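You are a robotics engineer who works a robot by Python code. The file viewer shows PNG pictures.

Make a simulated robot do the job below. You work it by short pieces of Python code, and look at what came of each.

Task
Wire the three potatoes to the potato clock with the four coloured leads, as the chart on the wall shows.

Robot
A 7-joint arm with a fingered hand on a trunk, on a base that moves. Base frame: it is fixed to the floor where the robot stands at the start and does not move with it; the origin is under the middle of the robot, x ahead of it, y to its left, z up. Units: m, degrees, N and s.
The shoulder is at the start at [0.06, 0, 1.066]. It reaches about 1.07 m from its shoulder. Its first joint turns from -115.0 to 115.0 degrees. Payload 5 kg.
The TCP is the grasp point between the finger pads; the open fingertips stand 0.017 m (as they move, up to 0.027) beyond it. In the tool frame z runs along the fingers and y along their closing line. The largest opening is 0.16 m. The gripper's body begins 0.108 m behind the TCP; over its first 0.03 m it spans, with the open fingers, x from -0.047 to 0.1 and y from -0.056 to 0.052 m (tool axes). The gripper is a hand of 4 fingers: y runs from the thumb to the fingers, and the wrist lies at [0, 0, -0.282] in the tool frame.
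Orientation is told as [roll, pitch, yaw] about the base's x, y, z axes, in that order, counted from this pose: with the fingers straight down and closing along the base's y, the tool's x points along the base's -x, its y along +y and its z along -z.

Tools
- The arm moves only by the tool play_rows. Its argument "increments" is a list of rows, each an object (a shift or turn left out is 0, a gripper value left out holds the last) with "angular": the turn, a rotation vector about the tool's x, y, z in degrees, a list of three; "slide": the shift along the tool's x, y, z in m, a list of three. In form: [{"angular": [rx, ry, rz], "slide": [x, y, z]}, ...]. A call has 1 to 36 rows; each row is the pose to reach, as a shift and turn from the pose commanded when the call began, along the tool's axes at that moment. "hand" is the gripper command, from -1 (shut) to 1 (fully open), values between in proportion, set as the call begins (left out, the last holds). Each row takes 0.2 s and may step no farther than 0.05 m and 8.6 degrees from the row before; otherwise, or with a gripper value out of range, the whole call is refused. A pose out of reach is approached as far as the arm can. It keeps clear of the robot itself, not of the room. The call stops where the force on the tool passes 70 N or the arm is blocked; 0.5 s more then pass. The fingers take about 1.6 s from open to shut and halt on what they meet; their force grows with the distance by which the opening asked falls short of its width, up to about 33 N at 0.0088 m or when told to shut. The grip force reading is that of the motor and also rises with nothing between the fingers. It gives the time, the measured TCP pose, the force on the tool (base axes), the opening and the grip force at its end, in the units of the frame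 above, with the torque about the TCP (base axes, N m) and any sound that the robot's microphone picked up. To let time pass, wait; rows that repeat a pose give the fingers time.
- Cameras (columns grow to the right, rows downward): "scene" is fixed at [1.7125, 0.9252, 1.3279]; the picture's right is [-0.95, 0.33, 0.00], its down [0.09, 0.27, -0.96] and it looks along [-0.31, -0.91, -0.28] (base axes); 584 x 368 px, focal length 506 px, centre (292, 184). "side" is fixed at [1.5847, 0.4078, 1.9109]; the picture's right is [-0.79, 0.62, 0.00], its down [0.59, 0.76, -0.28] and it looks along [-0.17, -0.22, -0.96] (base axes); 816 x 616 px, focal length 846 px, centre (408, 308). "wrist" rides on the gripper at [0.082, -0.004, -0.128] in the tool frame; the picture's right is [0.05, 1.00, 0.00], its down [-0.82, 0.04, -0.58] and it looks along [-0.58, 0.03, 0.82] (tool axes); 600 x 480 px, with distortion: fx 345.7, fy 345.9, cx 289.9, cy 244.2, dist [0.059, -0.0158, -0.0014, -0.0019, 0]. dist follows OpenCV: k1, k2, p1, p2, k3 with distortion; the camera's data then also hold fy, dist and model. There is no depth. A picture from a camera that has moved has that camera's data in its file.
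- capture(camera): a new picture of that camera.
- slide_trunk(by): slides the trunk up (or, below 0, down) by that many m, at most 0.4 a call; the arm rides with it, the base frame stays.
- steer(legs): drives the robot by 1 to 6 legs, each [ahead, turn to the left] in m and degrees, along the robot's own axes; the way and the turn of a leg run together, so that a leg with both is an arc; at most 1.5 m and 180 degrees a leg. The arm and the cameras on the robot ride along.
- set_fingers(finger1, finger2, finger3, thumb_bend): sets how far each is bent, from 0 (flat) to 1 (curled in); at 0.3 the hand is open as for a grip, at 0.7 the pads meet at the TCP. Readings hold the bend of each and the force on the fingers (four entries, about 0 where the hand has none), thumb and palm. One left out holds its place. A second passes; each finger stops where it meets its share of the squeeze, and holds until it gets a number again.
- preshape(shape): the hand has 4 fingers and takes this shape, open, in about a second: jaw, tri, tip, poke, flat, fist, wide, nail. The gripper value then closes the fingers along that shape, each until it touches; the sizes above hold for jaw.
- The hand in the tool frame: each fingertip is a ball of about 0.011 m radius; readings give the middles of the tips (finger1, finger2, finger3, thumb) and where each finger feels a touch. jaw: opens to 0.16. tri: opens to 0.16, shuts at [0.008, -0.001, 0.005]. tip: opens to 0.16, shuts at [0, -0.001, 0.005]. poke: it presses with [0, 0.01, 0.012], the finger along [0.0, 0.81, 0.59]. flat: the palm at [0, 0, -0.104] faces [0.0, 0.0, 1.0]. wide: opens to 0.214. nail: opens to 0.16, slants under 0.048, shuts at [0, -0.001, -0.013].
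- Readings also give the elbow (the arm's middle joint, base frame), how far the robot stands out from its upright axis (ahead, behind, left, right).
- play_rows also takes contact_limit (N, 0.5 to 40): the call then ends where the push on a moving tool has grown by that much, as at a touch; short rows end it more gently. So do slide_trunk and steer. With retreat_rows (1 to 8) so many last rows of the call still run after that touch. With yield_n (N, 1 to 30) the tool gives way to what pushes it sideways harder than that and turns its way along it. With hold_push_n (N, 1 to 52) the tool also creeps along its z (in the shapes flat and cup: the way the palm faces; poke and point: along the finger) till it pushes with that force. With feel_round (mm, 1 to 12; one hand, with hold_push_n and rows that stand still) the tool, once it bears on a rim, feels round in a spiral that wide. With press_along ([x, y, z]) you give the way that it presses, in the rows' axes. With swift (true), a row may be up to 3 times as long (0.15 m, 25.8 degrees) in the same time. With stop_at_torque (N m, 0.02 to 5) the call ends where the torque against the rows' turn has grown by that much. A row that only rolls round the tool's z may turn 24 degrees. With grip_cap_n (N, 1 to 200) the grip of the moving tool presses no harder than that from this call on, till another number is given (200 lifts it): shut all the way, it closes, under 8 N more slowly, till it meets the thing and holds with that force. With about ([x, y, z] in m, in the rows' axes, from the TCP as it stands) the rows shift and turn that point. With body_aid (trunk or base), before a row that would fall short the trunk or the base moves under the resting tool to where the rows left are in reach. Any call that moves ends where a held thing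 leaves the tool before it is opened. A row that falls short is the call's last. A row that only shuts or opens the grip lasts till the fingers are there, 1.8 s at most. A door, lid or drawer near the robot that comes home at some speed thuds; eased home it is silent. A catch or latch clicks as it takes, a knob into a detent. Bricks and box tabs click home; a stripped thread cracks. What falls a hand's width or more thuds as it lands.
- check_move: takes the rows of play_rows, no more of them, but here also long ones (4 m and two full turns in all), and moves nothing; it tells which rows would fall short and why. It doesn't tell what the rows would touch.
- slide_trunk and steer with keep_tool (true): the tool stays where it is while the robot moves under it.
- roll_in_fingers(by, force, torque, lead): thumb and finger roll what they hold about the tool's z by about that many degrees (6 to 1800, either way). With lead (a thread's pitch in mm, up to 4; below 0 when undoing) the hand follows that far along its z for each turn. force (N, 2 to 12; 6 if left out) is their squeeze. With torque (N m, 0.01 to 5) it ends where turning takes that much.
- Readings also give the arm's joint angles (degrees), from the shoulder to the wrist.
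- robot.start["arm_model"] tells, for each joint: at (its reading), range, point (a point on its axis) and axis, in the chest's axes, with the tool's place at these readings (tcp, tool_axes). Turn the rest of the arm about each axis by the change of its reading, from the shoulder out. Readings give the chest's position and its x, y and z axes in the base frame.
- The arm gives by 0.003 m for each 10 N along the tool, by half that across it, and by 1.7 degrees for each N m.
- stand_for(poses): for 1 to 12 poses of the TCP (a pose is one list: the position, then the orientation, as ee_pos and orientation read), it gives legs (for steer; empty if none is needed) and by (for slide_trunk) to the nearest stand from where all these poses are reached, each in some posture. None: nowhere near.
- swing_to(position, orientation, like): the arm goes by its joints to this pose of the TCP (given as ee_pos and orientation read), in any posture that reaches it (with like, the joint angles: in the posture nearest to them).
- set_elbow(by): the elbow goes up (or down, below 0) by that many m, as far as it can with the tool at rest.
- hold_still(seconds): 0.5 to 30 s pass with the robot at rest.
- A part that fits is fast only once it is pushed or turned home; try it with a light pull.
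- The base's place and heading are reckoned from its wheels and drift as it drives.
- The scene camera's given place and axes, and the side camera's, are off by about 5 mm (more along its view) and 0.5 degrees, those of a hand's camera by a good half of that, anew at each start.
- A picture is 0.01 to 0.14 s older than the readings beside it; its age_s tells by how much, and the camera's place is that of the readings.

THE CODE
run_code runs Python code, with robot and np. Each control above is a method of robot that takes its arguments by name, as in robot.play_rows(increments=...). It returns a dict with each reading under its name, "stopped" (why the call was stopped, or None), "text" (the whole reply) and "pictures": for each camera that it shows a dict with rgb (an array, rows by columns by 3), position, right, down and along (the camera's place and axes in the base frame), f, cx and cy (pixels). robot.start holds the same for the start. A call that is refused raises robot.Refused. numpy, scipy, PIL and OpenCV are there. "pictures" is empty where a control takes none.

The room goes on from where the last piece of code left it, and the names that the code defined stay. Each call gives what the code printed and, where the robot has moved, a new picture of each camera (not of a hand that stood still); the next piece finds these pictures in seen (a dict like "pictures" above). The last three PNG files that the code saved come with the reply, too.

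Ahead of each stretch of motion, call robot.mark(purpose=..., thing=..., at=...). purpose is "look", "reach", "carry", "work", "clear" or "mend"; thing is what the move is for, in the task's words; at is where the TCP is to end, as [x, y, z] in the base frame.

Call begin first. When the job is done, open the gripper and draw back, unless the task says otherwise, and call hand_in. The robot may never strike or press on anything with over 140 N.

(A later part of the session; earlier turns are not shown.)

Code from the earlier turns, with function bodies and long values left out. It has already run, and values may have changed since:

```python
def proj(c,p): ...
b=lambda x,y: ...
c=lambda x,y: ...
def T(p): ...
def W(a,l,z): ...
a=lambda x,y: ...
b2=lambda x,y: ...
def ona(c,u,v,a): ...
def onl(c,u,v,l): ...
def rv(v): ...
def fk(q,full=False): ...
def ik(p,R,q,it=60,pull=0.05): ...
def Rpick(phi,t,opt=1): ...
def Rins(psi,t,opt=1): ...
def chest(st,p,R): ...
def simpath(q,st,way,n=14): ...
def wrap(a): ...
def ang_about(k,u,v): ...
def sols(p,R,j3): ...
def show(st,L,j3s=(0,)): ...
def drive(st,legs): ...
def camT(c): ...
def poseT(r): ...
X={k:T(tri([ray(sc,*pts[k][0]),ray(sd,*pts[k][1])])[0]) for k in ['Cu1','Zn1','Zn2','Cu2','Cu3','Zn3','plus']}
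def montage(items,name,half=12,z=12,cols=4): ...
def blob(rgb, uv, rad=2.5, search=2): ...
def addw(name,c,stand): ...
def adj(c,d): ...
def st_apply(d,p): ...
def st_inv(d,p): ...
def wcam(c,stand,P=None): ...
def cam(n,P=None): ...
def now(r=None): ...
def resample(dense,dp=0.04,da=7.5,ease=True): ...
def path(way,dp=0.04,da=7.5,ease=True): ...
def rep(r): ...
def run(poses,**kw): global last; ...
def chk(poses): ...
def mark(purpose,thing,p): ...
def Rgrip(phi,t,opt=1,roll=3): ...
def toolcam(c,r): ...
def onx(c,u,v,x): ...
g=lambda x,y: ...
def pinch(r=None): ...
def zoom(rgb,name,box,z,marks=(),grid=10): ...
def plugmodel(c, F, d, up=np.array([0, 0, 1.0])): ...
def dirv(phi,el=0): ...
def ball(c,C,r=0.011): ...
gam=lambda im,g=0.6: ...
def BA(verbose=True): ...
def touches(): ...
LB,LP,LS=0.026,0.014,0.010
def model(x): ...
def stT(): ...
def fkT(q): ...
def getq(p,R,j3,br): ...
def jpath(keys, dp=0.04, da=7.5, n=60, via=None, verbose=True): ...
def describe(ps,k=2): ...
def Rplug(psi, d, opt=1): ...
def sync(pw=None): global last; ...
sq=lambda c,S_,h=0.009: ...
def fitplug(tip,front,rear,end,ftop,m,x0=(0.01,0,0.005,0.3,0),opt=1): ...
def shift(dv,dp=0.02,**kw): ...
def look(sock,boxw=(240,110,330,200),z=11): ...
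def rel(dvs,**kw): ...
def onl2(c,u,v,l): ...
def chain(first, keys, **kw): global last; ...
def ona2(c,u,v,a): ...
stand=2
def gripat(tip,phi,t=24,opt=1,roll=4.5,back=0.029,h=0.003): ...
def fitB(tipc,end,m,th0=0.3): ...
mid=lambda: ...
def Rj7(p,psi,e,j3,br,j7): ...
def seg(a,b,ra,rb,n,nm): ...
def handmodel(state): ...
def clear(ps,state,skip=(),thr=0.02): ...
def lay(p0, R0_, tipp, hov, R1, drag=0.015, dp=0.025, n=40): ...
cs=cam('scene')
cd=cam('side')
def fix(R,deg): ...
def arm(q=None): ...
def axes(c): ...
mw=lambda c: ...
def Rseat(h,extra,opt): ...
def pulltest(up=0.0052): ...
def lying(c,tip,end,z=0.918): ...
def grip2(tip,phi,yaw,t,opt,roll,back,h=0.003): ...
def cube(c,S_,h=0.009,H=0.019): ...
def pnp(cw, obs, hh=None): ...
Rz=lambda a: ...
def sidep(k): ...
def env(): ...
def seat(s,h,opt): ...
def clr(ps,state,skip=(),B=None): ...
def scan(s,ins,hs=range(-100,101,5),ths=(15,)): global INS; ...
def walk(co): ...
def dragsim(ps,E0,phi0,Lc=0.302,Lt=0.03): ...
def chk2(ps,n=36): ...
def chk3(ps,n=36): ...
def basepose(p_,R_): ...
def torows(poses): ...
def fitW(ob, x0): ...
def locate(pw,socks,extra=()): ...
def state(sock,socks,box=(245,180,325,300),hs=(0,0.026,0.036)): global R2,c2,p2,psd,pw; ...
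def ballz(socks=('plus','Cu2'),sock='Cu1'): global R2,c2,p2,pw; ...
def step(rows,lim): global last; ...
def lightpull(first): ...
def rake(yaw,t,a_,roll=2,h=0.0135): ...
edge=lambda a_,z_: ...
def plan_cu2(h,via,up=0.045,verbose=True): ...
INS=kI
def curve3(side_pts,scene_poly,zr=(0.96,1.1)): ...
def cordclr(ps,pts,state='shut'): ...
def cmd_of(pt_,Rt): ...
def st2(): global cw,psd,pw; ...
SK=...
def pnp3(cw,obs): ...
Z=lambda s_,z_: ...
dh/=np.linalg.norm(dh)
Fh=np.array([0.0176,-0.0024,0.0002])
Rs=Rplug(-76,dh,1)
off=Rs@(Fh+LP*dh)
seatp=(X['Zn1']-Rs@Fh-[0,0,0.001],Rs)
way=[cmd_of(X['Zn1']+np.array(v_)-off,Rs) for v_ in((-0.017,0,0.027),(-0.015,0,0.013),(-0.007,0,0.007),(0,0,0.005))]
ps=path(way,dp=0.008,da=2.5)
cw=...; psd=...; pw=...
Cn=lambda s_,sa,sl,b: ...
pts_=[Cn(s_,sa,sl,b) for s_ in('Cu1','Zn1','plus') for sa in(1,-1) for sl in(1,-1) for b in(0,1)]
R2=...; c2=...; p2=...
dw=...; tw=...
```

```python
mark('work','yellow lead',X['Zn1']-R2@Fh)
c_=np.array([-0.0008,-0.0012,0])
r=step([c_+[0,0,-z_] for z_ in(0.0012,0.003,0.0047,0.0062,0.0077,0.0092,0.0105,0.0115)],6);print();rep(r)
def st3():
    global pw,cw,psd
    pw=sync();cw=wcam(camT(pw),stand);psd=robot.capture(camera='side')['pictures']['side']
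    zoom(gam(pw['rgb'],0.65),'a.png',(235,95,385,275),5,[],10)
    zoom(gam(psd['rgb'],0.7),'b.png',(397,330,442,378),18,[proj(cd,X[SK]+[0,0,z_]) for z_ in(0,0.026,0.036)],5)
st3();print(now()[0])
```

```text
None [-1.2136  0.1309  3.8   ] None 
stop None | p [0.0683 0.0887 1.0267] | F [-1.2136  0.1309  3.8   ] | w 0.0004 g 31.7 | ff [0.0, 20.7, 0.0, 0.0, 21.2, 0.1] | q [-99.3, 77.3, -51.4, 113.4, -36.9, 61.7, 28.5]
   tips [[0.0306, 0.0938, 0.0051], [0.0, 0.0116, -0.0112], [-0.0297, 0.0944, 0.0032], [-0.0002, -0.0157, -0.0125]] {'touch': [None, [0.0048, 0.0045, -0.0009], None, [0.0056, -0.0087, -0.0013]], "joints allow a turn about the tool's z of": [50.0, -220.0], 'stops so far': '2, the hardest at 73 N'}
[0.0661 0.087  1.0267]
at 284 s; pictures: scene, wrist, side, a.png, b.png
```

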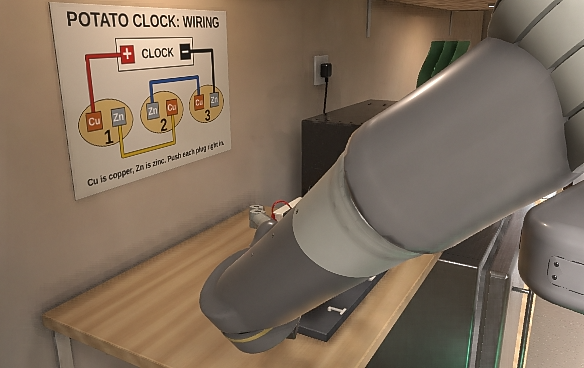

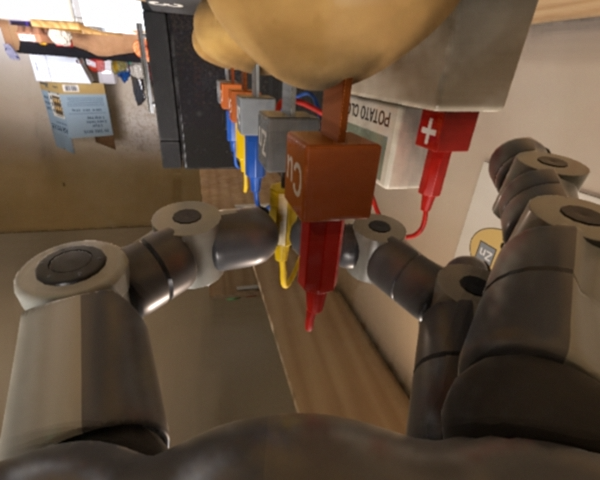

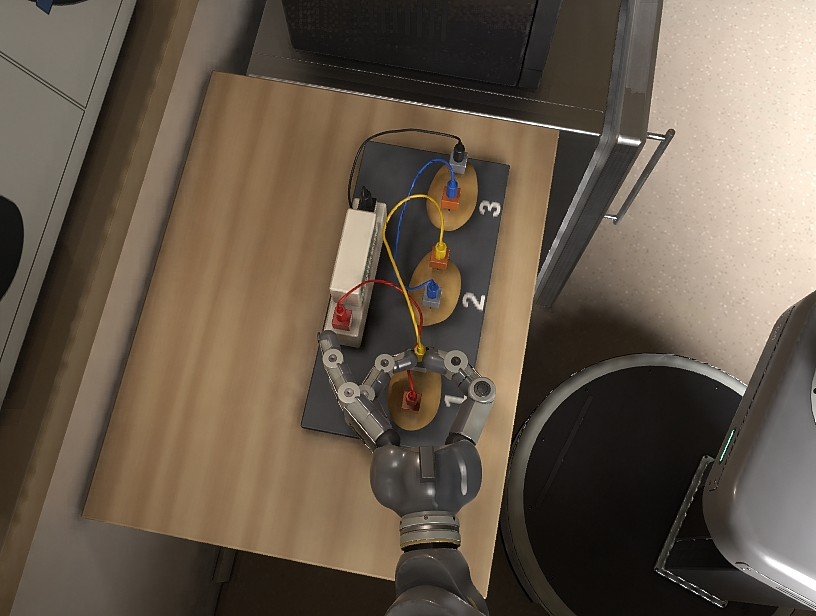

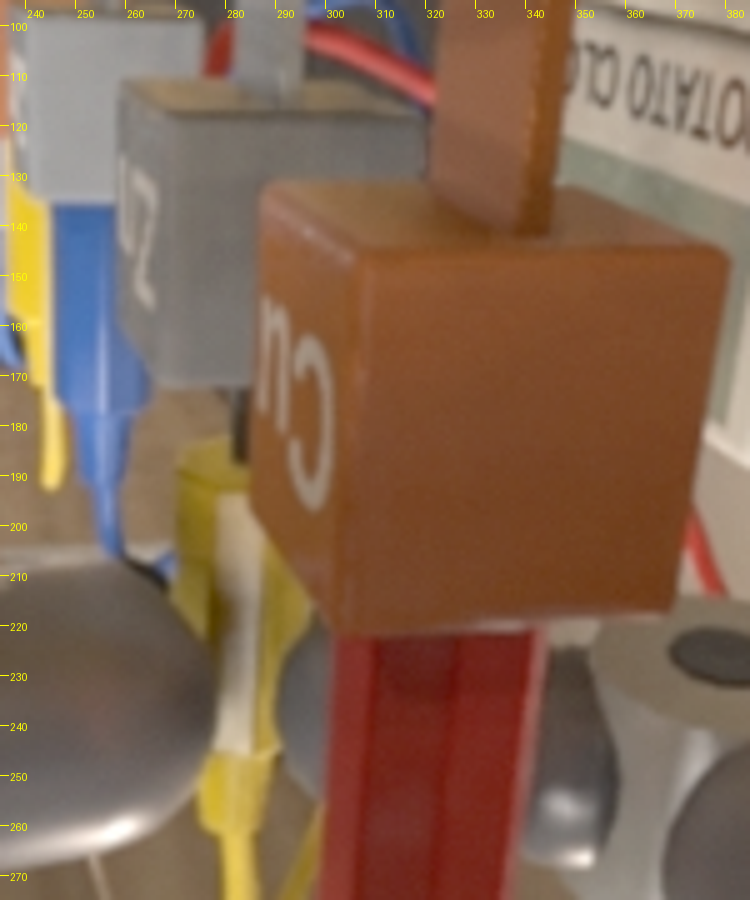

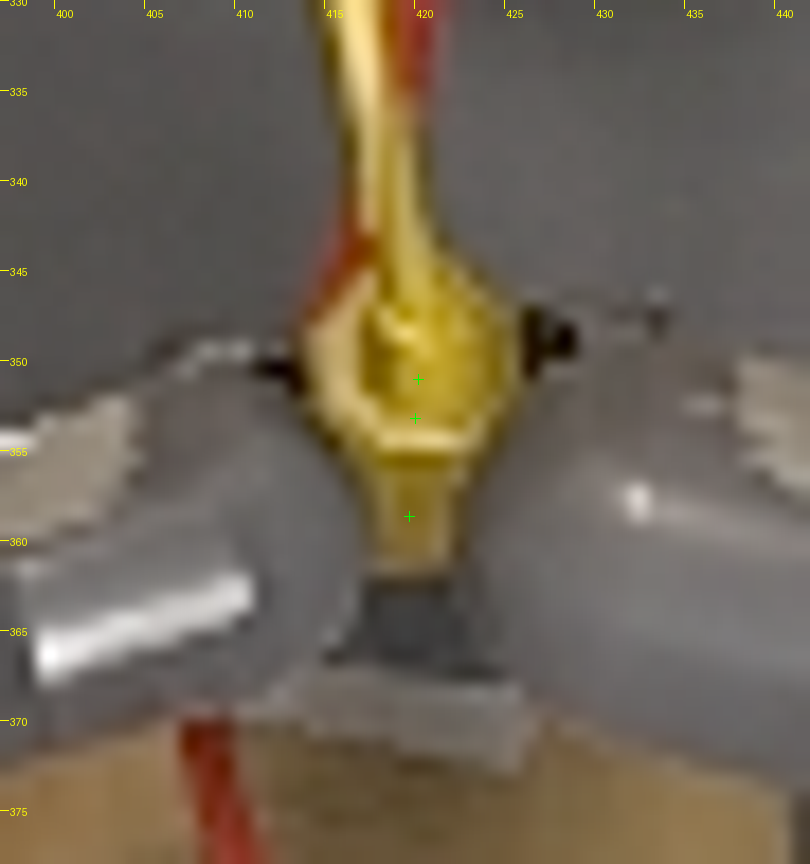

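```python
c2,p2,R2=pnp(cw,[('Cu1',-1,1,0,302.3,222.3),('Cu1',1,1,0,369.5,217.3),('Cu1',-1,-1,0,284.7,197),('Cu1',-1,1,1,306.3,144.5),('Cu1',1,1,1,381.5,144.5),('Cu1',-1,-1,1,287.3,131.8),
('Zn1',-1,1,0,266.5,172.2),('Zn1',-1,-1,0,258.5,159.3),('Zn1',-1,1,1,267.5,117),('Zn1',-1,-1,1,258.8,111)])
print(p2+R2@(Fh+LP*dh)-X['Zn1'],R2@dh)
tw,dw=fitW([(c2,0,285.9,153.2,1),(c2,0.014,284.3,187.3,0.7),(c2,0.05,281,261,1),(cd,0.04,419.9,349.8,0.5),(cd,0.05,420.2,346.8,0.7),(cd,0.014,419.8,356.9,0.6)],p2+R2@(Fh+LP*dh))
print(tw-X['Zn1'],dw,R2.T@dw,R2.T@(tw-LP*dw-p2))
zoom(gam(psd['rgb'],0.7),'b.png',(402,335,437,378),22,plugmodel(cd,tw-LP*dw,dw,np.array([0.24,-0.97,0]))+[proj(cd,tw-0.05*dw)],5)
```

```text
shift mm [2.6609 4.0486 1.1301] turn [ 0.1634 -0.1935 -0.3354] cube [ 9.5998 19.3914] res [-0.4 -0.6 -0.   0.3 -0.   0.3  0.6  0.6 -0.  -0.  -0.1 -0.6  0.4 -0.3
 -0.2  0.5  0.   0.2 -0.5 -0.4]
[ 0.0004 -0.0016 -0.0042] [-0.0014  0.0019 -1.    ]
[-0.1  0.8  0.3  0.1  0.6 -1.2  0.7  0.3  0.3  0.8  0.2 -0.7 -0.   0.2]
[-0.0001  0.0002 -0.0045] [-0.0081  0.0381 -0.9992] [ 0.9935 -0.0087  0.1131] [ 0.0181 -0.0025 -0.0011]
at 284 s; pictures: b.png
```

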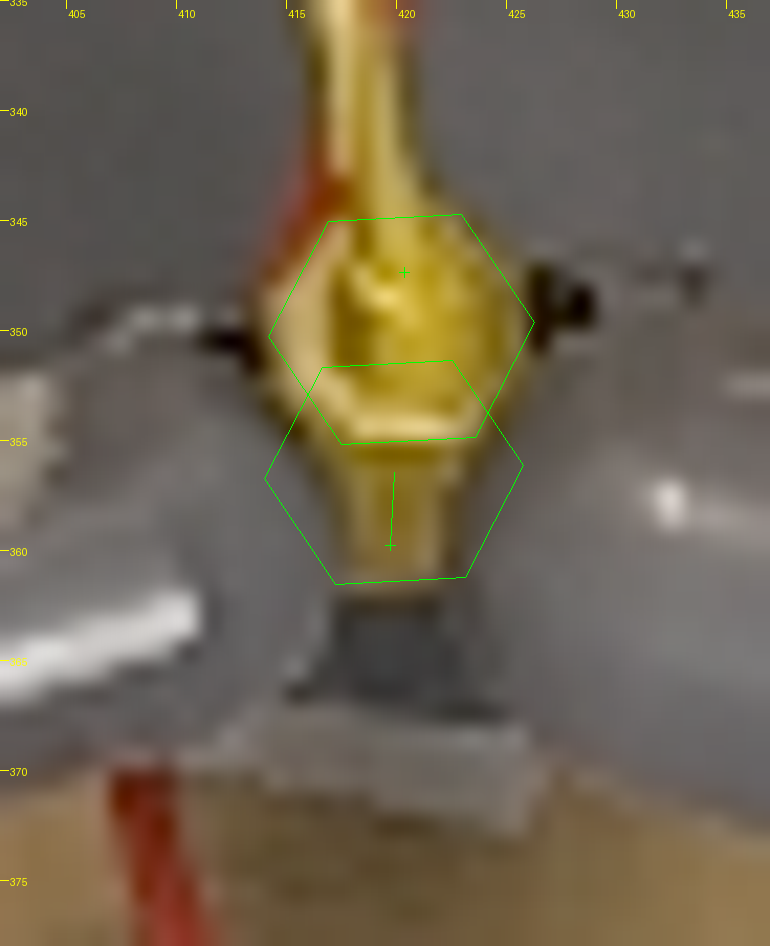

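```python
c_=np.array([-0.0005,0.0015,0])
r=step([c_*min(1,0.3+z_/0.008)+[0,0,-z_] for z_ in(0.0012,0.0027,0.0042,0.0056,0.007,0.0082,0.0092,0.010,0.0105,0.0105,0.0105)],9);print();rep(r)
st3();print(now()[0])
```

```text
None [ 1.5258 -1.3998  8.76  ] snap 
stop None | p [0.068  0.0912 1.0175] | F [ 1.196  -1.9748  7.8   ] | w 0.0 g 33.7 | ff [0.0, 30.0, 0.0, 0.0, 29.6, 0.0] | q [-99.1, 78.3, -50.6, 112.6, -36.6, 61.9, 29.1]
   tips [[0.0306, 0.0938, 0.0051], [0.0001, 0.0107, -0.0096], [-0.0303, 0.0954, 0.0037], [0.0005, -0.0166, -0.0115]] {'mean force': [-0.05, -2.07, 8.76], 'touch': [None, [0.0065, 0.004, -0.0005], None, [0.0049, -0.008, -0.0004]], "joints allow a turn about the tool's z of": [50.0, -220.0], 'heard': 'snap', 'stops so far': '2, the hardest at 73 N'}
[0.065  0.0895 1.0182]
at 286 s; pictures: scene, wrist, side, a.png, b.png
```

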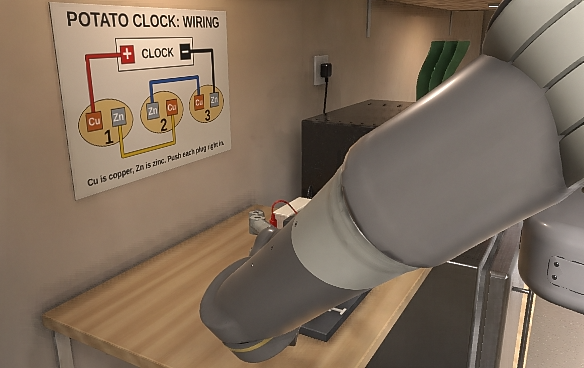

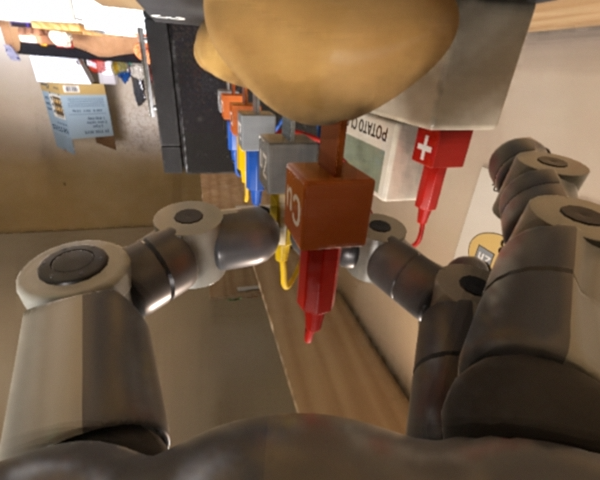

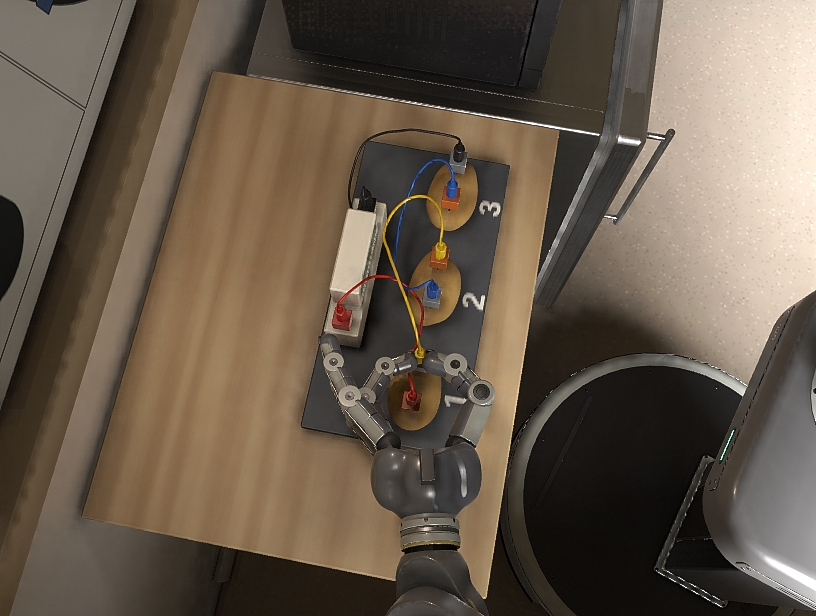

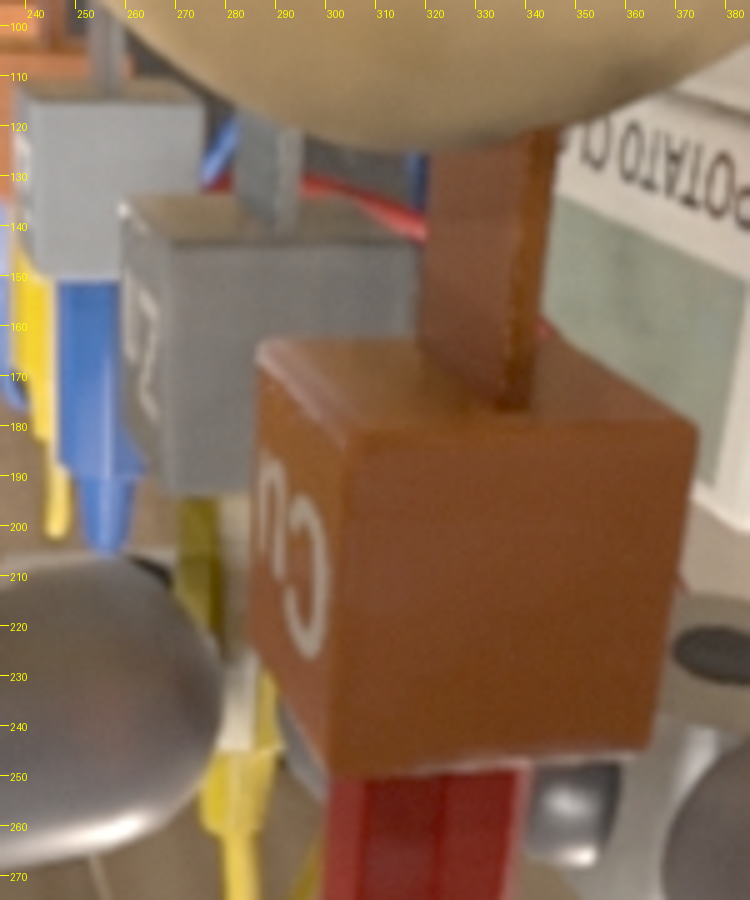

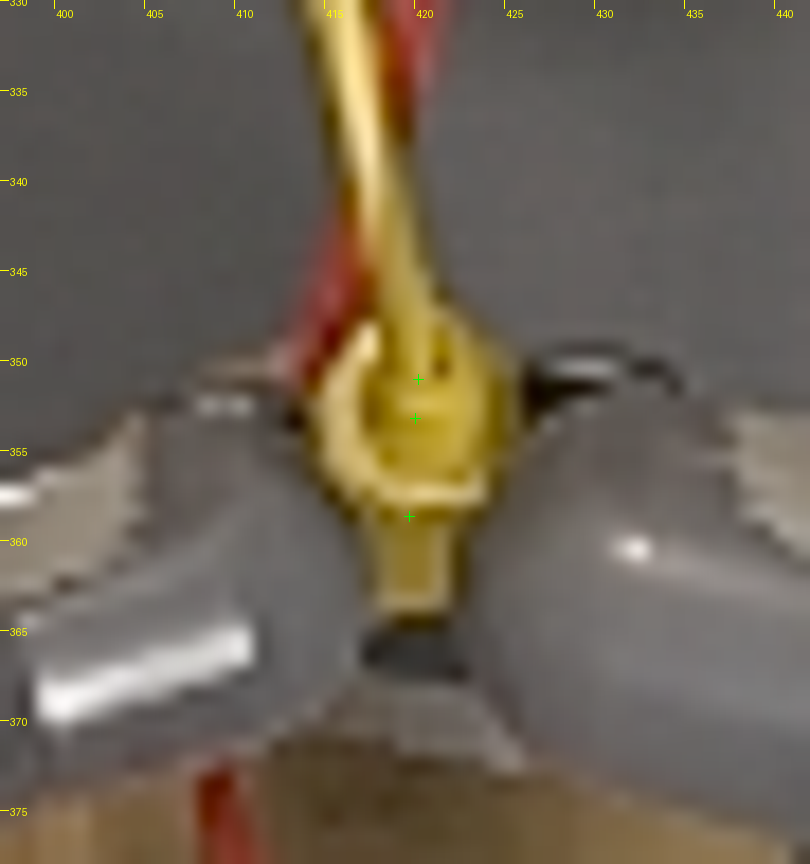

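```python
def depth3(obs,rear_v):
    global c2,p2,R2
    c2,p2,R2=pnp(cw,obs);near=-dirv(-76)*0.0052
    zs=np.arange(0.02,0.032,0.0001);vs=np.array([proj(c2,X['Zn1']+near+[0,0,z_])[1] for z_ in zs]);print('gap mm',(zs[np.abs(vs-rear_v).argmin()]-0.026)*1000)
depth3([('Cu1',-1,1,0,301.3,250.7),('Cu1',1,1,0,365,244.8),('Cu1',-1,-1,0,284.5,224),('Cu1',-1,1,1,305,181.3),('Cu1',1,1,1,374.8,179.5),('Cu1',-1,-1,1,286.5,163.3),
('Zn1',-1,1,0,267.3,193.8),('Zn1',-1,1,1,268,143.2),('Zn1',-1,-1,1,259,134.7)],245.2)
z0=now()[0][2];r=step([(0.0002,-0.0003,-0.0007)]*3,30);f0=r['mean force'][2];st3();print(now()[0][2]-z0)
```

```text
shift mm [2.8553 2.3811 0.8829] turn [ 0.3199 -0.2483 -0.1079] cube [ 9.5176 19.3695] res [-0.3 -0.1 -0.4  0.4  0.2 -0.7  0.3  0.6  0.2 -0.3  0.4 -0.3 -0.   0.4
 -0.2  0.3 -0.2 -0.4]
gap mm -0.5000000000000316
None [ 0.1913 -1.9999 10.8   ] None -7.112507288131731e-05
at 287 s; pictures: scene, wrist, side, a.png, b.png
```

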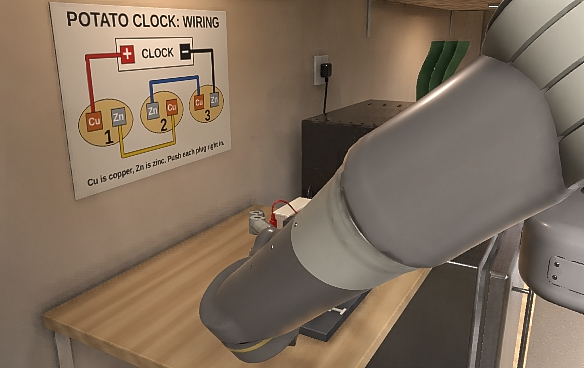

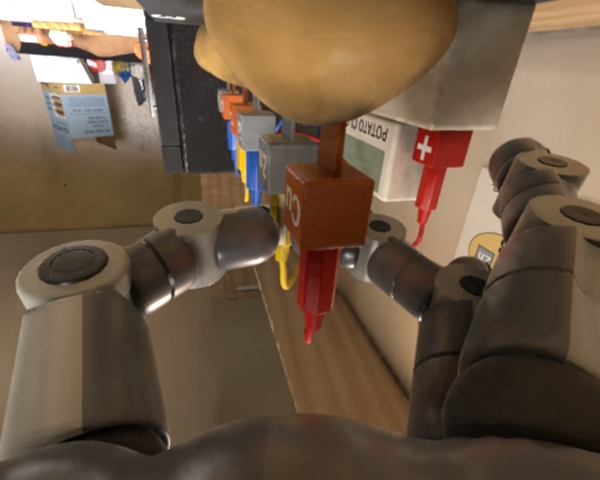

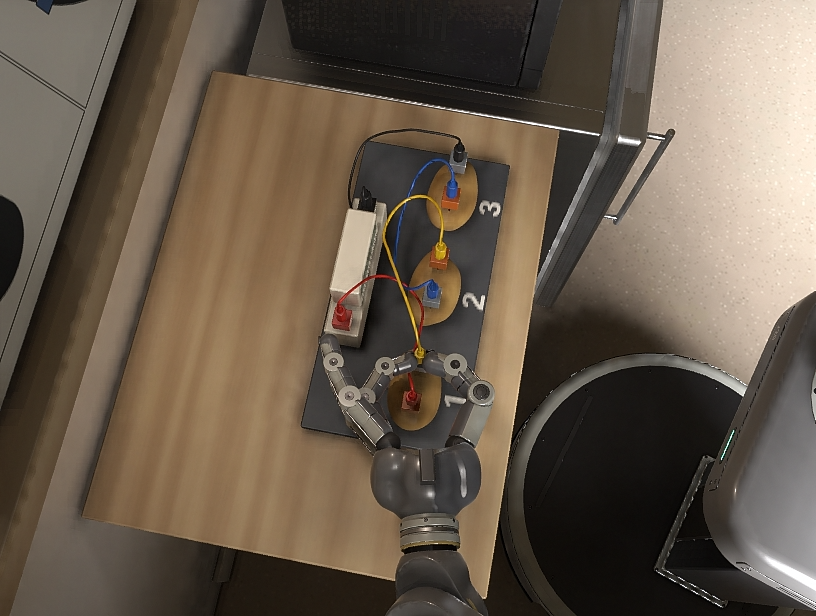

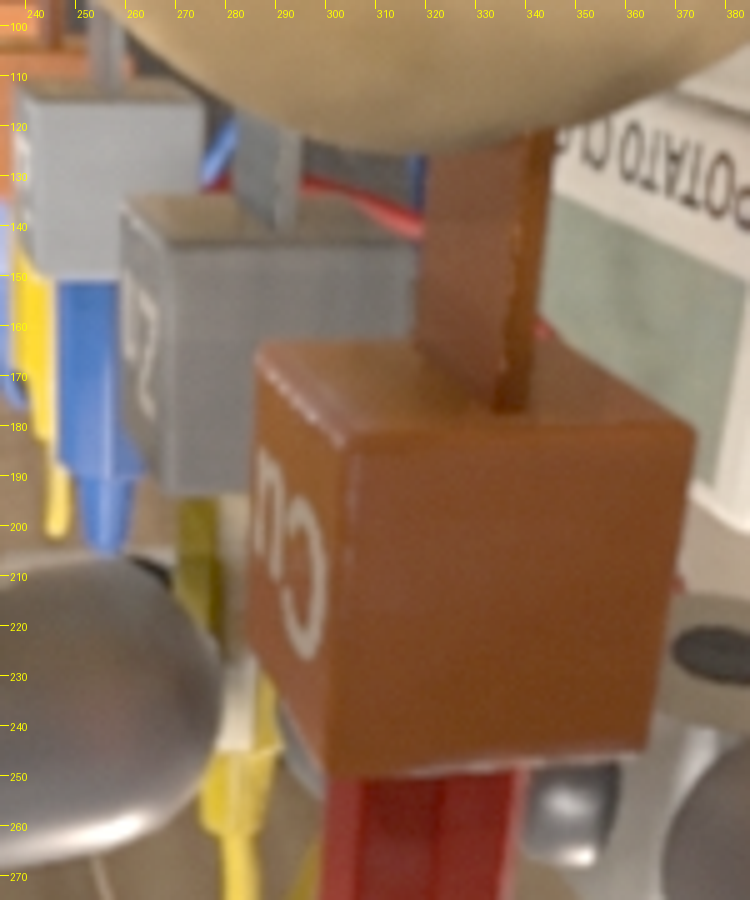

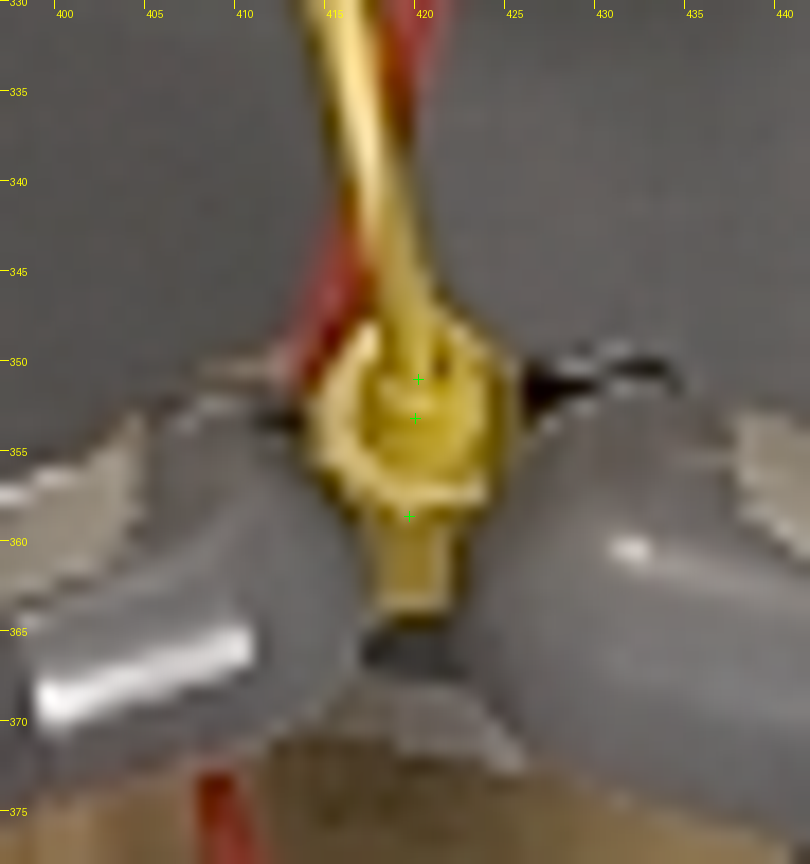

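```python
z0=now()[0][2]
f_,tot=lightpull(0.0043);print(f_,tot,now()[0][2]-z0);st3()
```

```text
None [ 0.9171 -1.4124 -2.86  ] None 
-2.86 0.0043 0.00012199968940773687
at 288 s; pictures: scene, wrist, side, a.png, b.png
```

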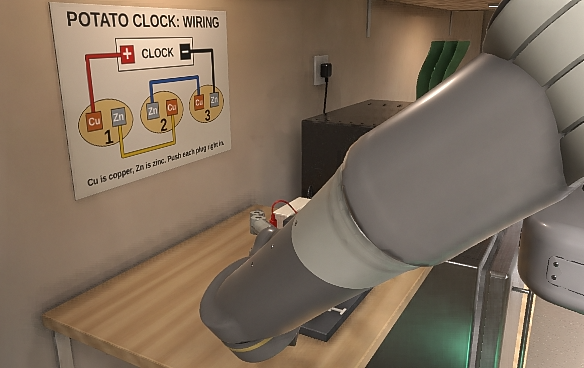

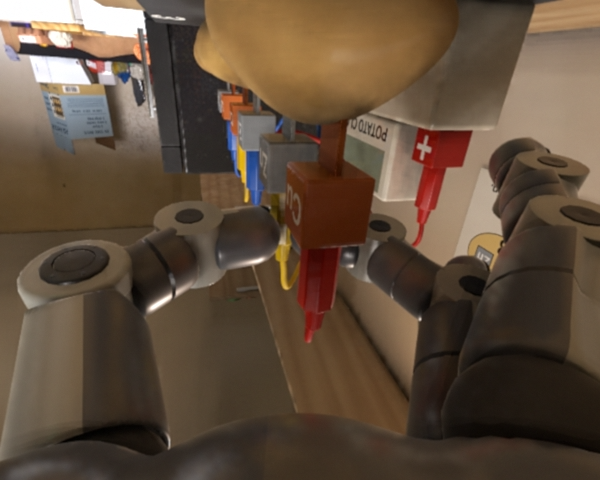

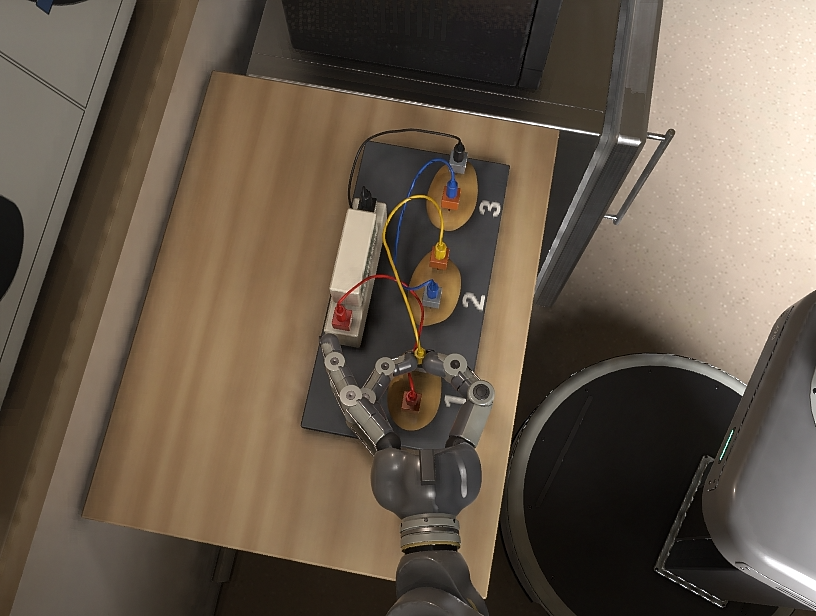

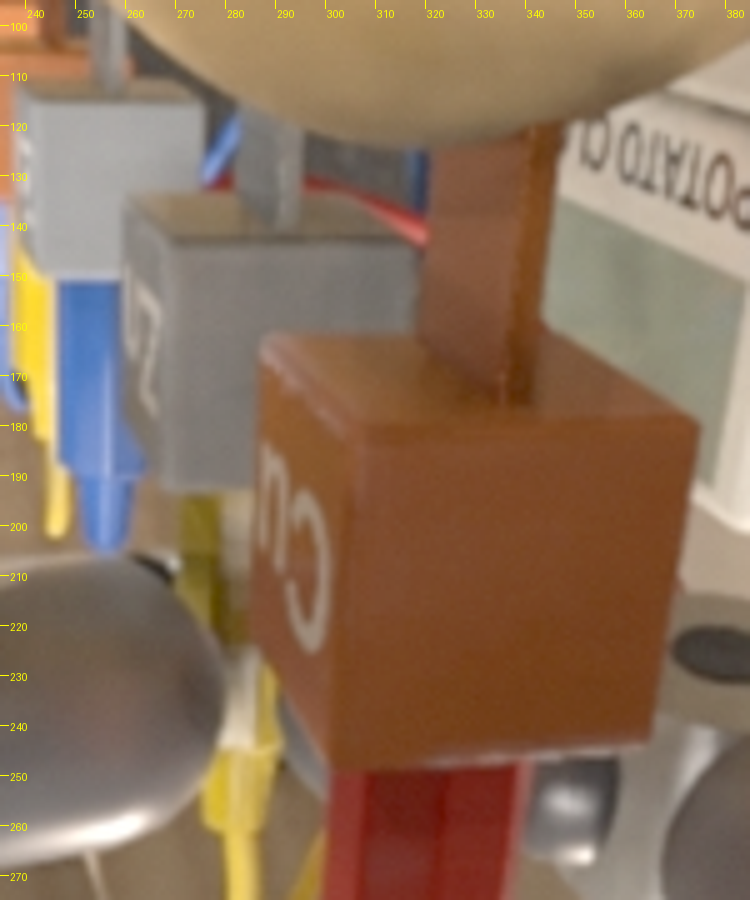

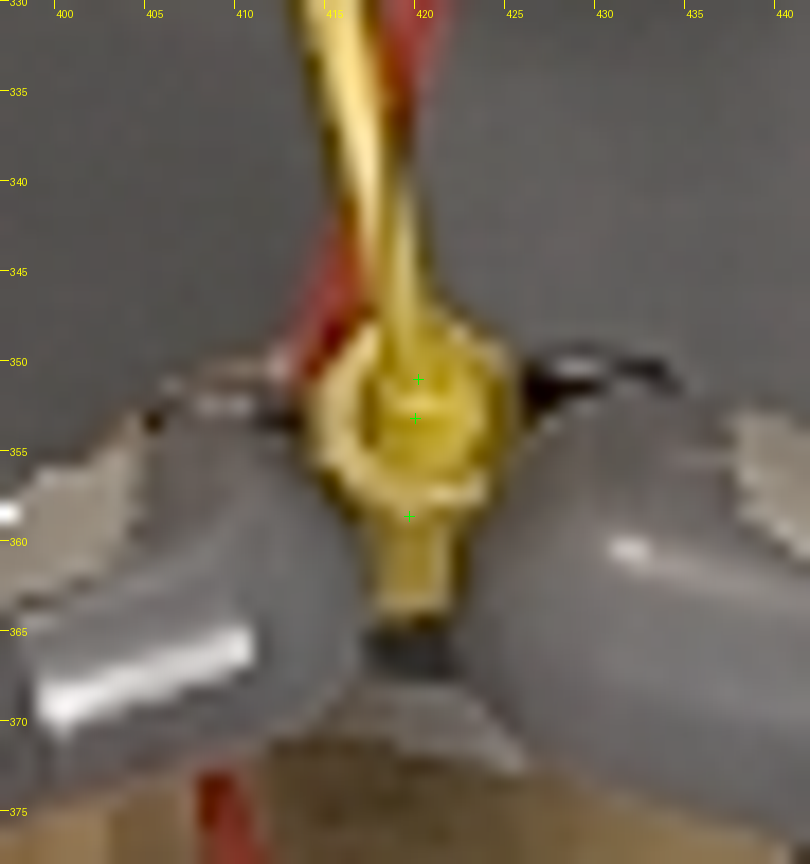

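```python
INS.add('Zn1');p,R=now();hd=dirv(-76)
mark('clear','yellow lead',p-0.008*hd+[0,0,0.06])
r=rel([(0,0,-0.0008)]*3,hand=-0.72);sync()
if r['gripper_width']>0.017:
    p,R=now();ps=path([(p-0.003*hd+[0,0,0.025],R),(p-0.008*hd+[0,0,0.06],R)],dp=0.018)
    clear(ps,'open',thr=0.02);run(ps)
pw=sync();zoom(gam(pw['rgb'],0.8),'a.png',(200,0,520,200),3.5,[],20)
```

```text
stop None | p [0.0674 0.0907 1.0179] | F [-0.3392  0.8276  0.2   ] | w 0.022 g 0.0 | ff [0.0, 0.1, 0.0, 0.0, 0.0, 0.0] | q [-99.1, 78.1, -50.7, 112.7, -36.6, 61.9, 28.9]
   tips [[0.0305, 0.1241, -0.015], [0.0006, 0.022, -0.0109], [-0.0293, 0.1239, -0.014], [0.0003, -0.0252, -0.0134]] {'mean force': [-0.39, 0.05, 0.45], "joints allow a turn about the tool's z of": [50.0, -220.0], 'stops so far': '2, the hardest at 73 N'}
clearance mm: {'Zn1plug': '4 f2@0', 'Zn1': '16 f2@0'}
stop None | p [0.0661 0.0982 1.0796] | F [ 0.7245 -0.2347  0.1   ] | w 0.022 g 0.0 | ff [0.0, 0.0, 0.1, 0.1, 0.0, 0.0] | q [-102.1, 71.6, -55.4, 116.2, -39.8, 63.9, 24.5]
   tips [[0.0305, 0.1241, -0.015], [0.0006, 0.022, -0.0109], [-0.0293, 0.1239, -0.014], [0.0003, -0.0252, -0.0134]] {"joints allow a turn about the tool's z of": [30.0, -210.0], 'stops so far': '2, the hardest at 73 N'}
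at 291 s; pictures: scene, wrist, side, a.png
```

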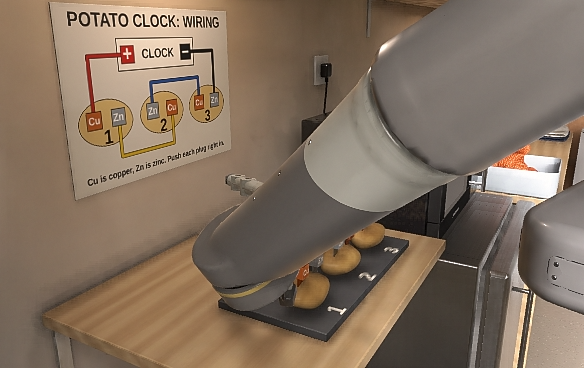

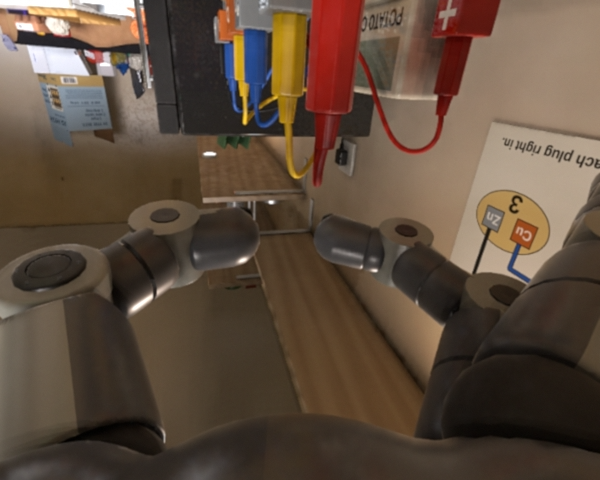

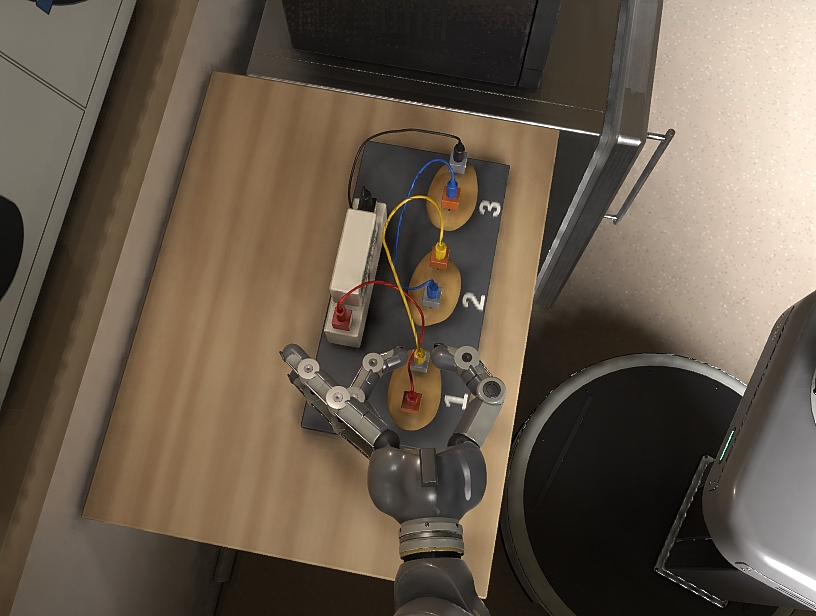

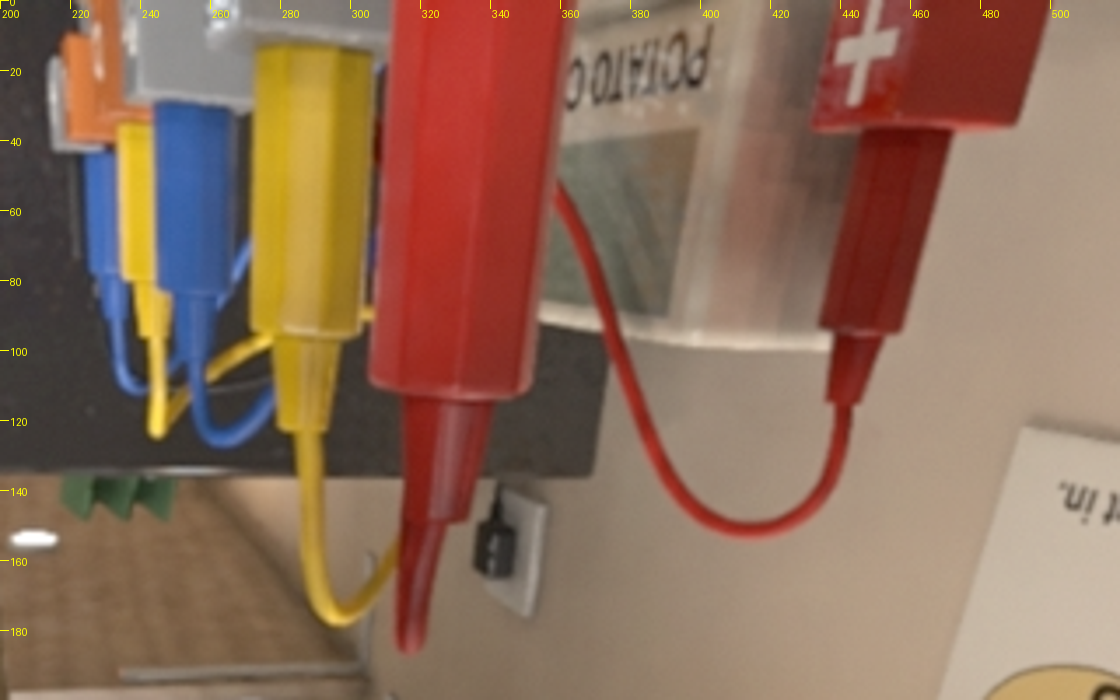

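```python
p,R=now()
Re=Rplug(-70,np.array([np.cos(np.radians(35)),0,np.sin(np.radians(35))]),1)
end=np.array([0.02,0.12,1.26])
ps=path([(p-0.01*hd+[0,0,0.05],R),(end,Re)],dp=0.035)
clear(ps,'open',thr=0.08)
if chk2(ps):
    mark('clear','yellow lead',end)
    run(ps,hand=1)
```

```text
clearance mm: {'Zn1plug': '47 thumb@0', 'Cu1plug': '49 f2@0', 'Cu1': '65 cam@0', 'potato1': '69 cam@0', 'plusplug': '70 idle@0'}
8 every row is in reach
stop None | p [0.0218 0.1229 1.2582] | F [ 0.2537  0.4423 -0.2   ] | w 0.1594 g 0.1 | ff [0.0, 0.1, 0.1, 0.1, 0.0, 0.0] | q [-88.5, 6.0, -33.7, 125.4, -77.5, 92.9, 12.9]
   tips [[0.0305, 0.1241, -0.015], [0.0007, 0.0912, 0.0062], [-0.0293, 0.1239, -0.014], [0.0, -0.0932, 0.0042]] {"joints allow a turn about the tool's z of": [160.0, -180.0], 'stops so far': '2, the hardest at 73 N'}
at 294 s; pictures: scene, wrist, side
```

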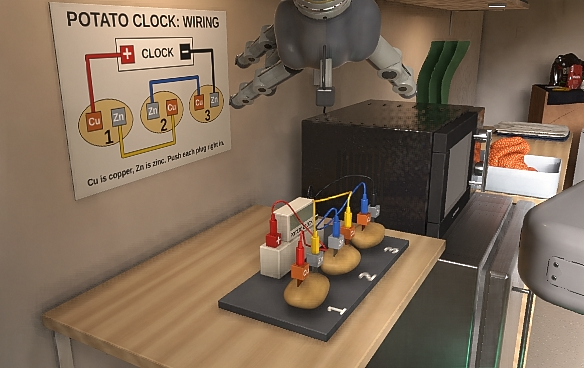

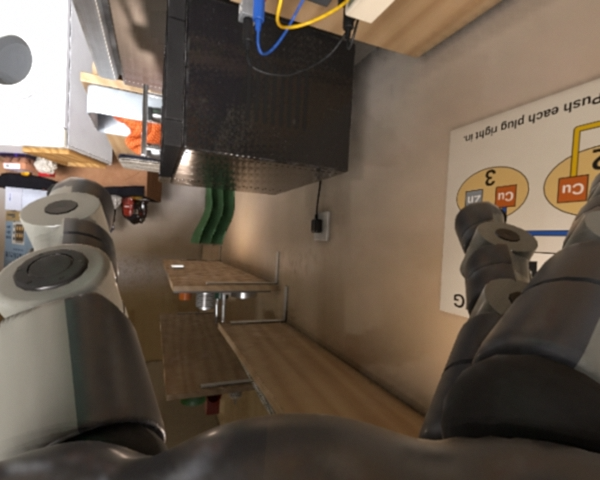

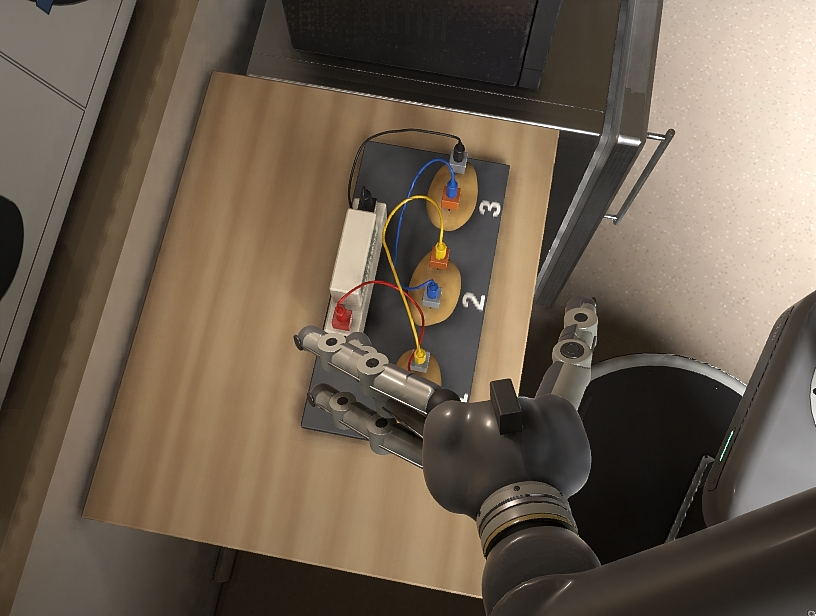

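```python
ims=[robot.capture(camera='scene')['pictures']['scene']['rgb'].astype(float) for _ in range(6)];av=np.mean(ims,0)
zoom(gam(av,0.7),'a.png',(255,165,395,295),8,[proj(cs,X[s_]+[0,0,z_]) for s_ in X for z_ in(0.036,)],10)
zoom(gam(av,0.8),'b.png',(45,0,240,205),5,[],50)
zoom(gam(seen['side']['rgb'],0.8),'c.png',(320,115,510,385),4,[],50)
```

```text
at 294 s; pictures: a.png, b.png, c.png
```

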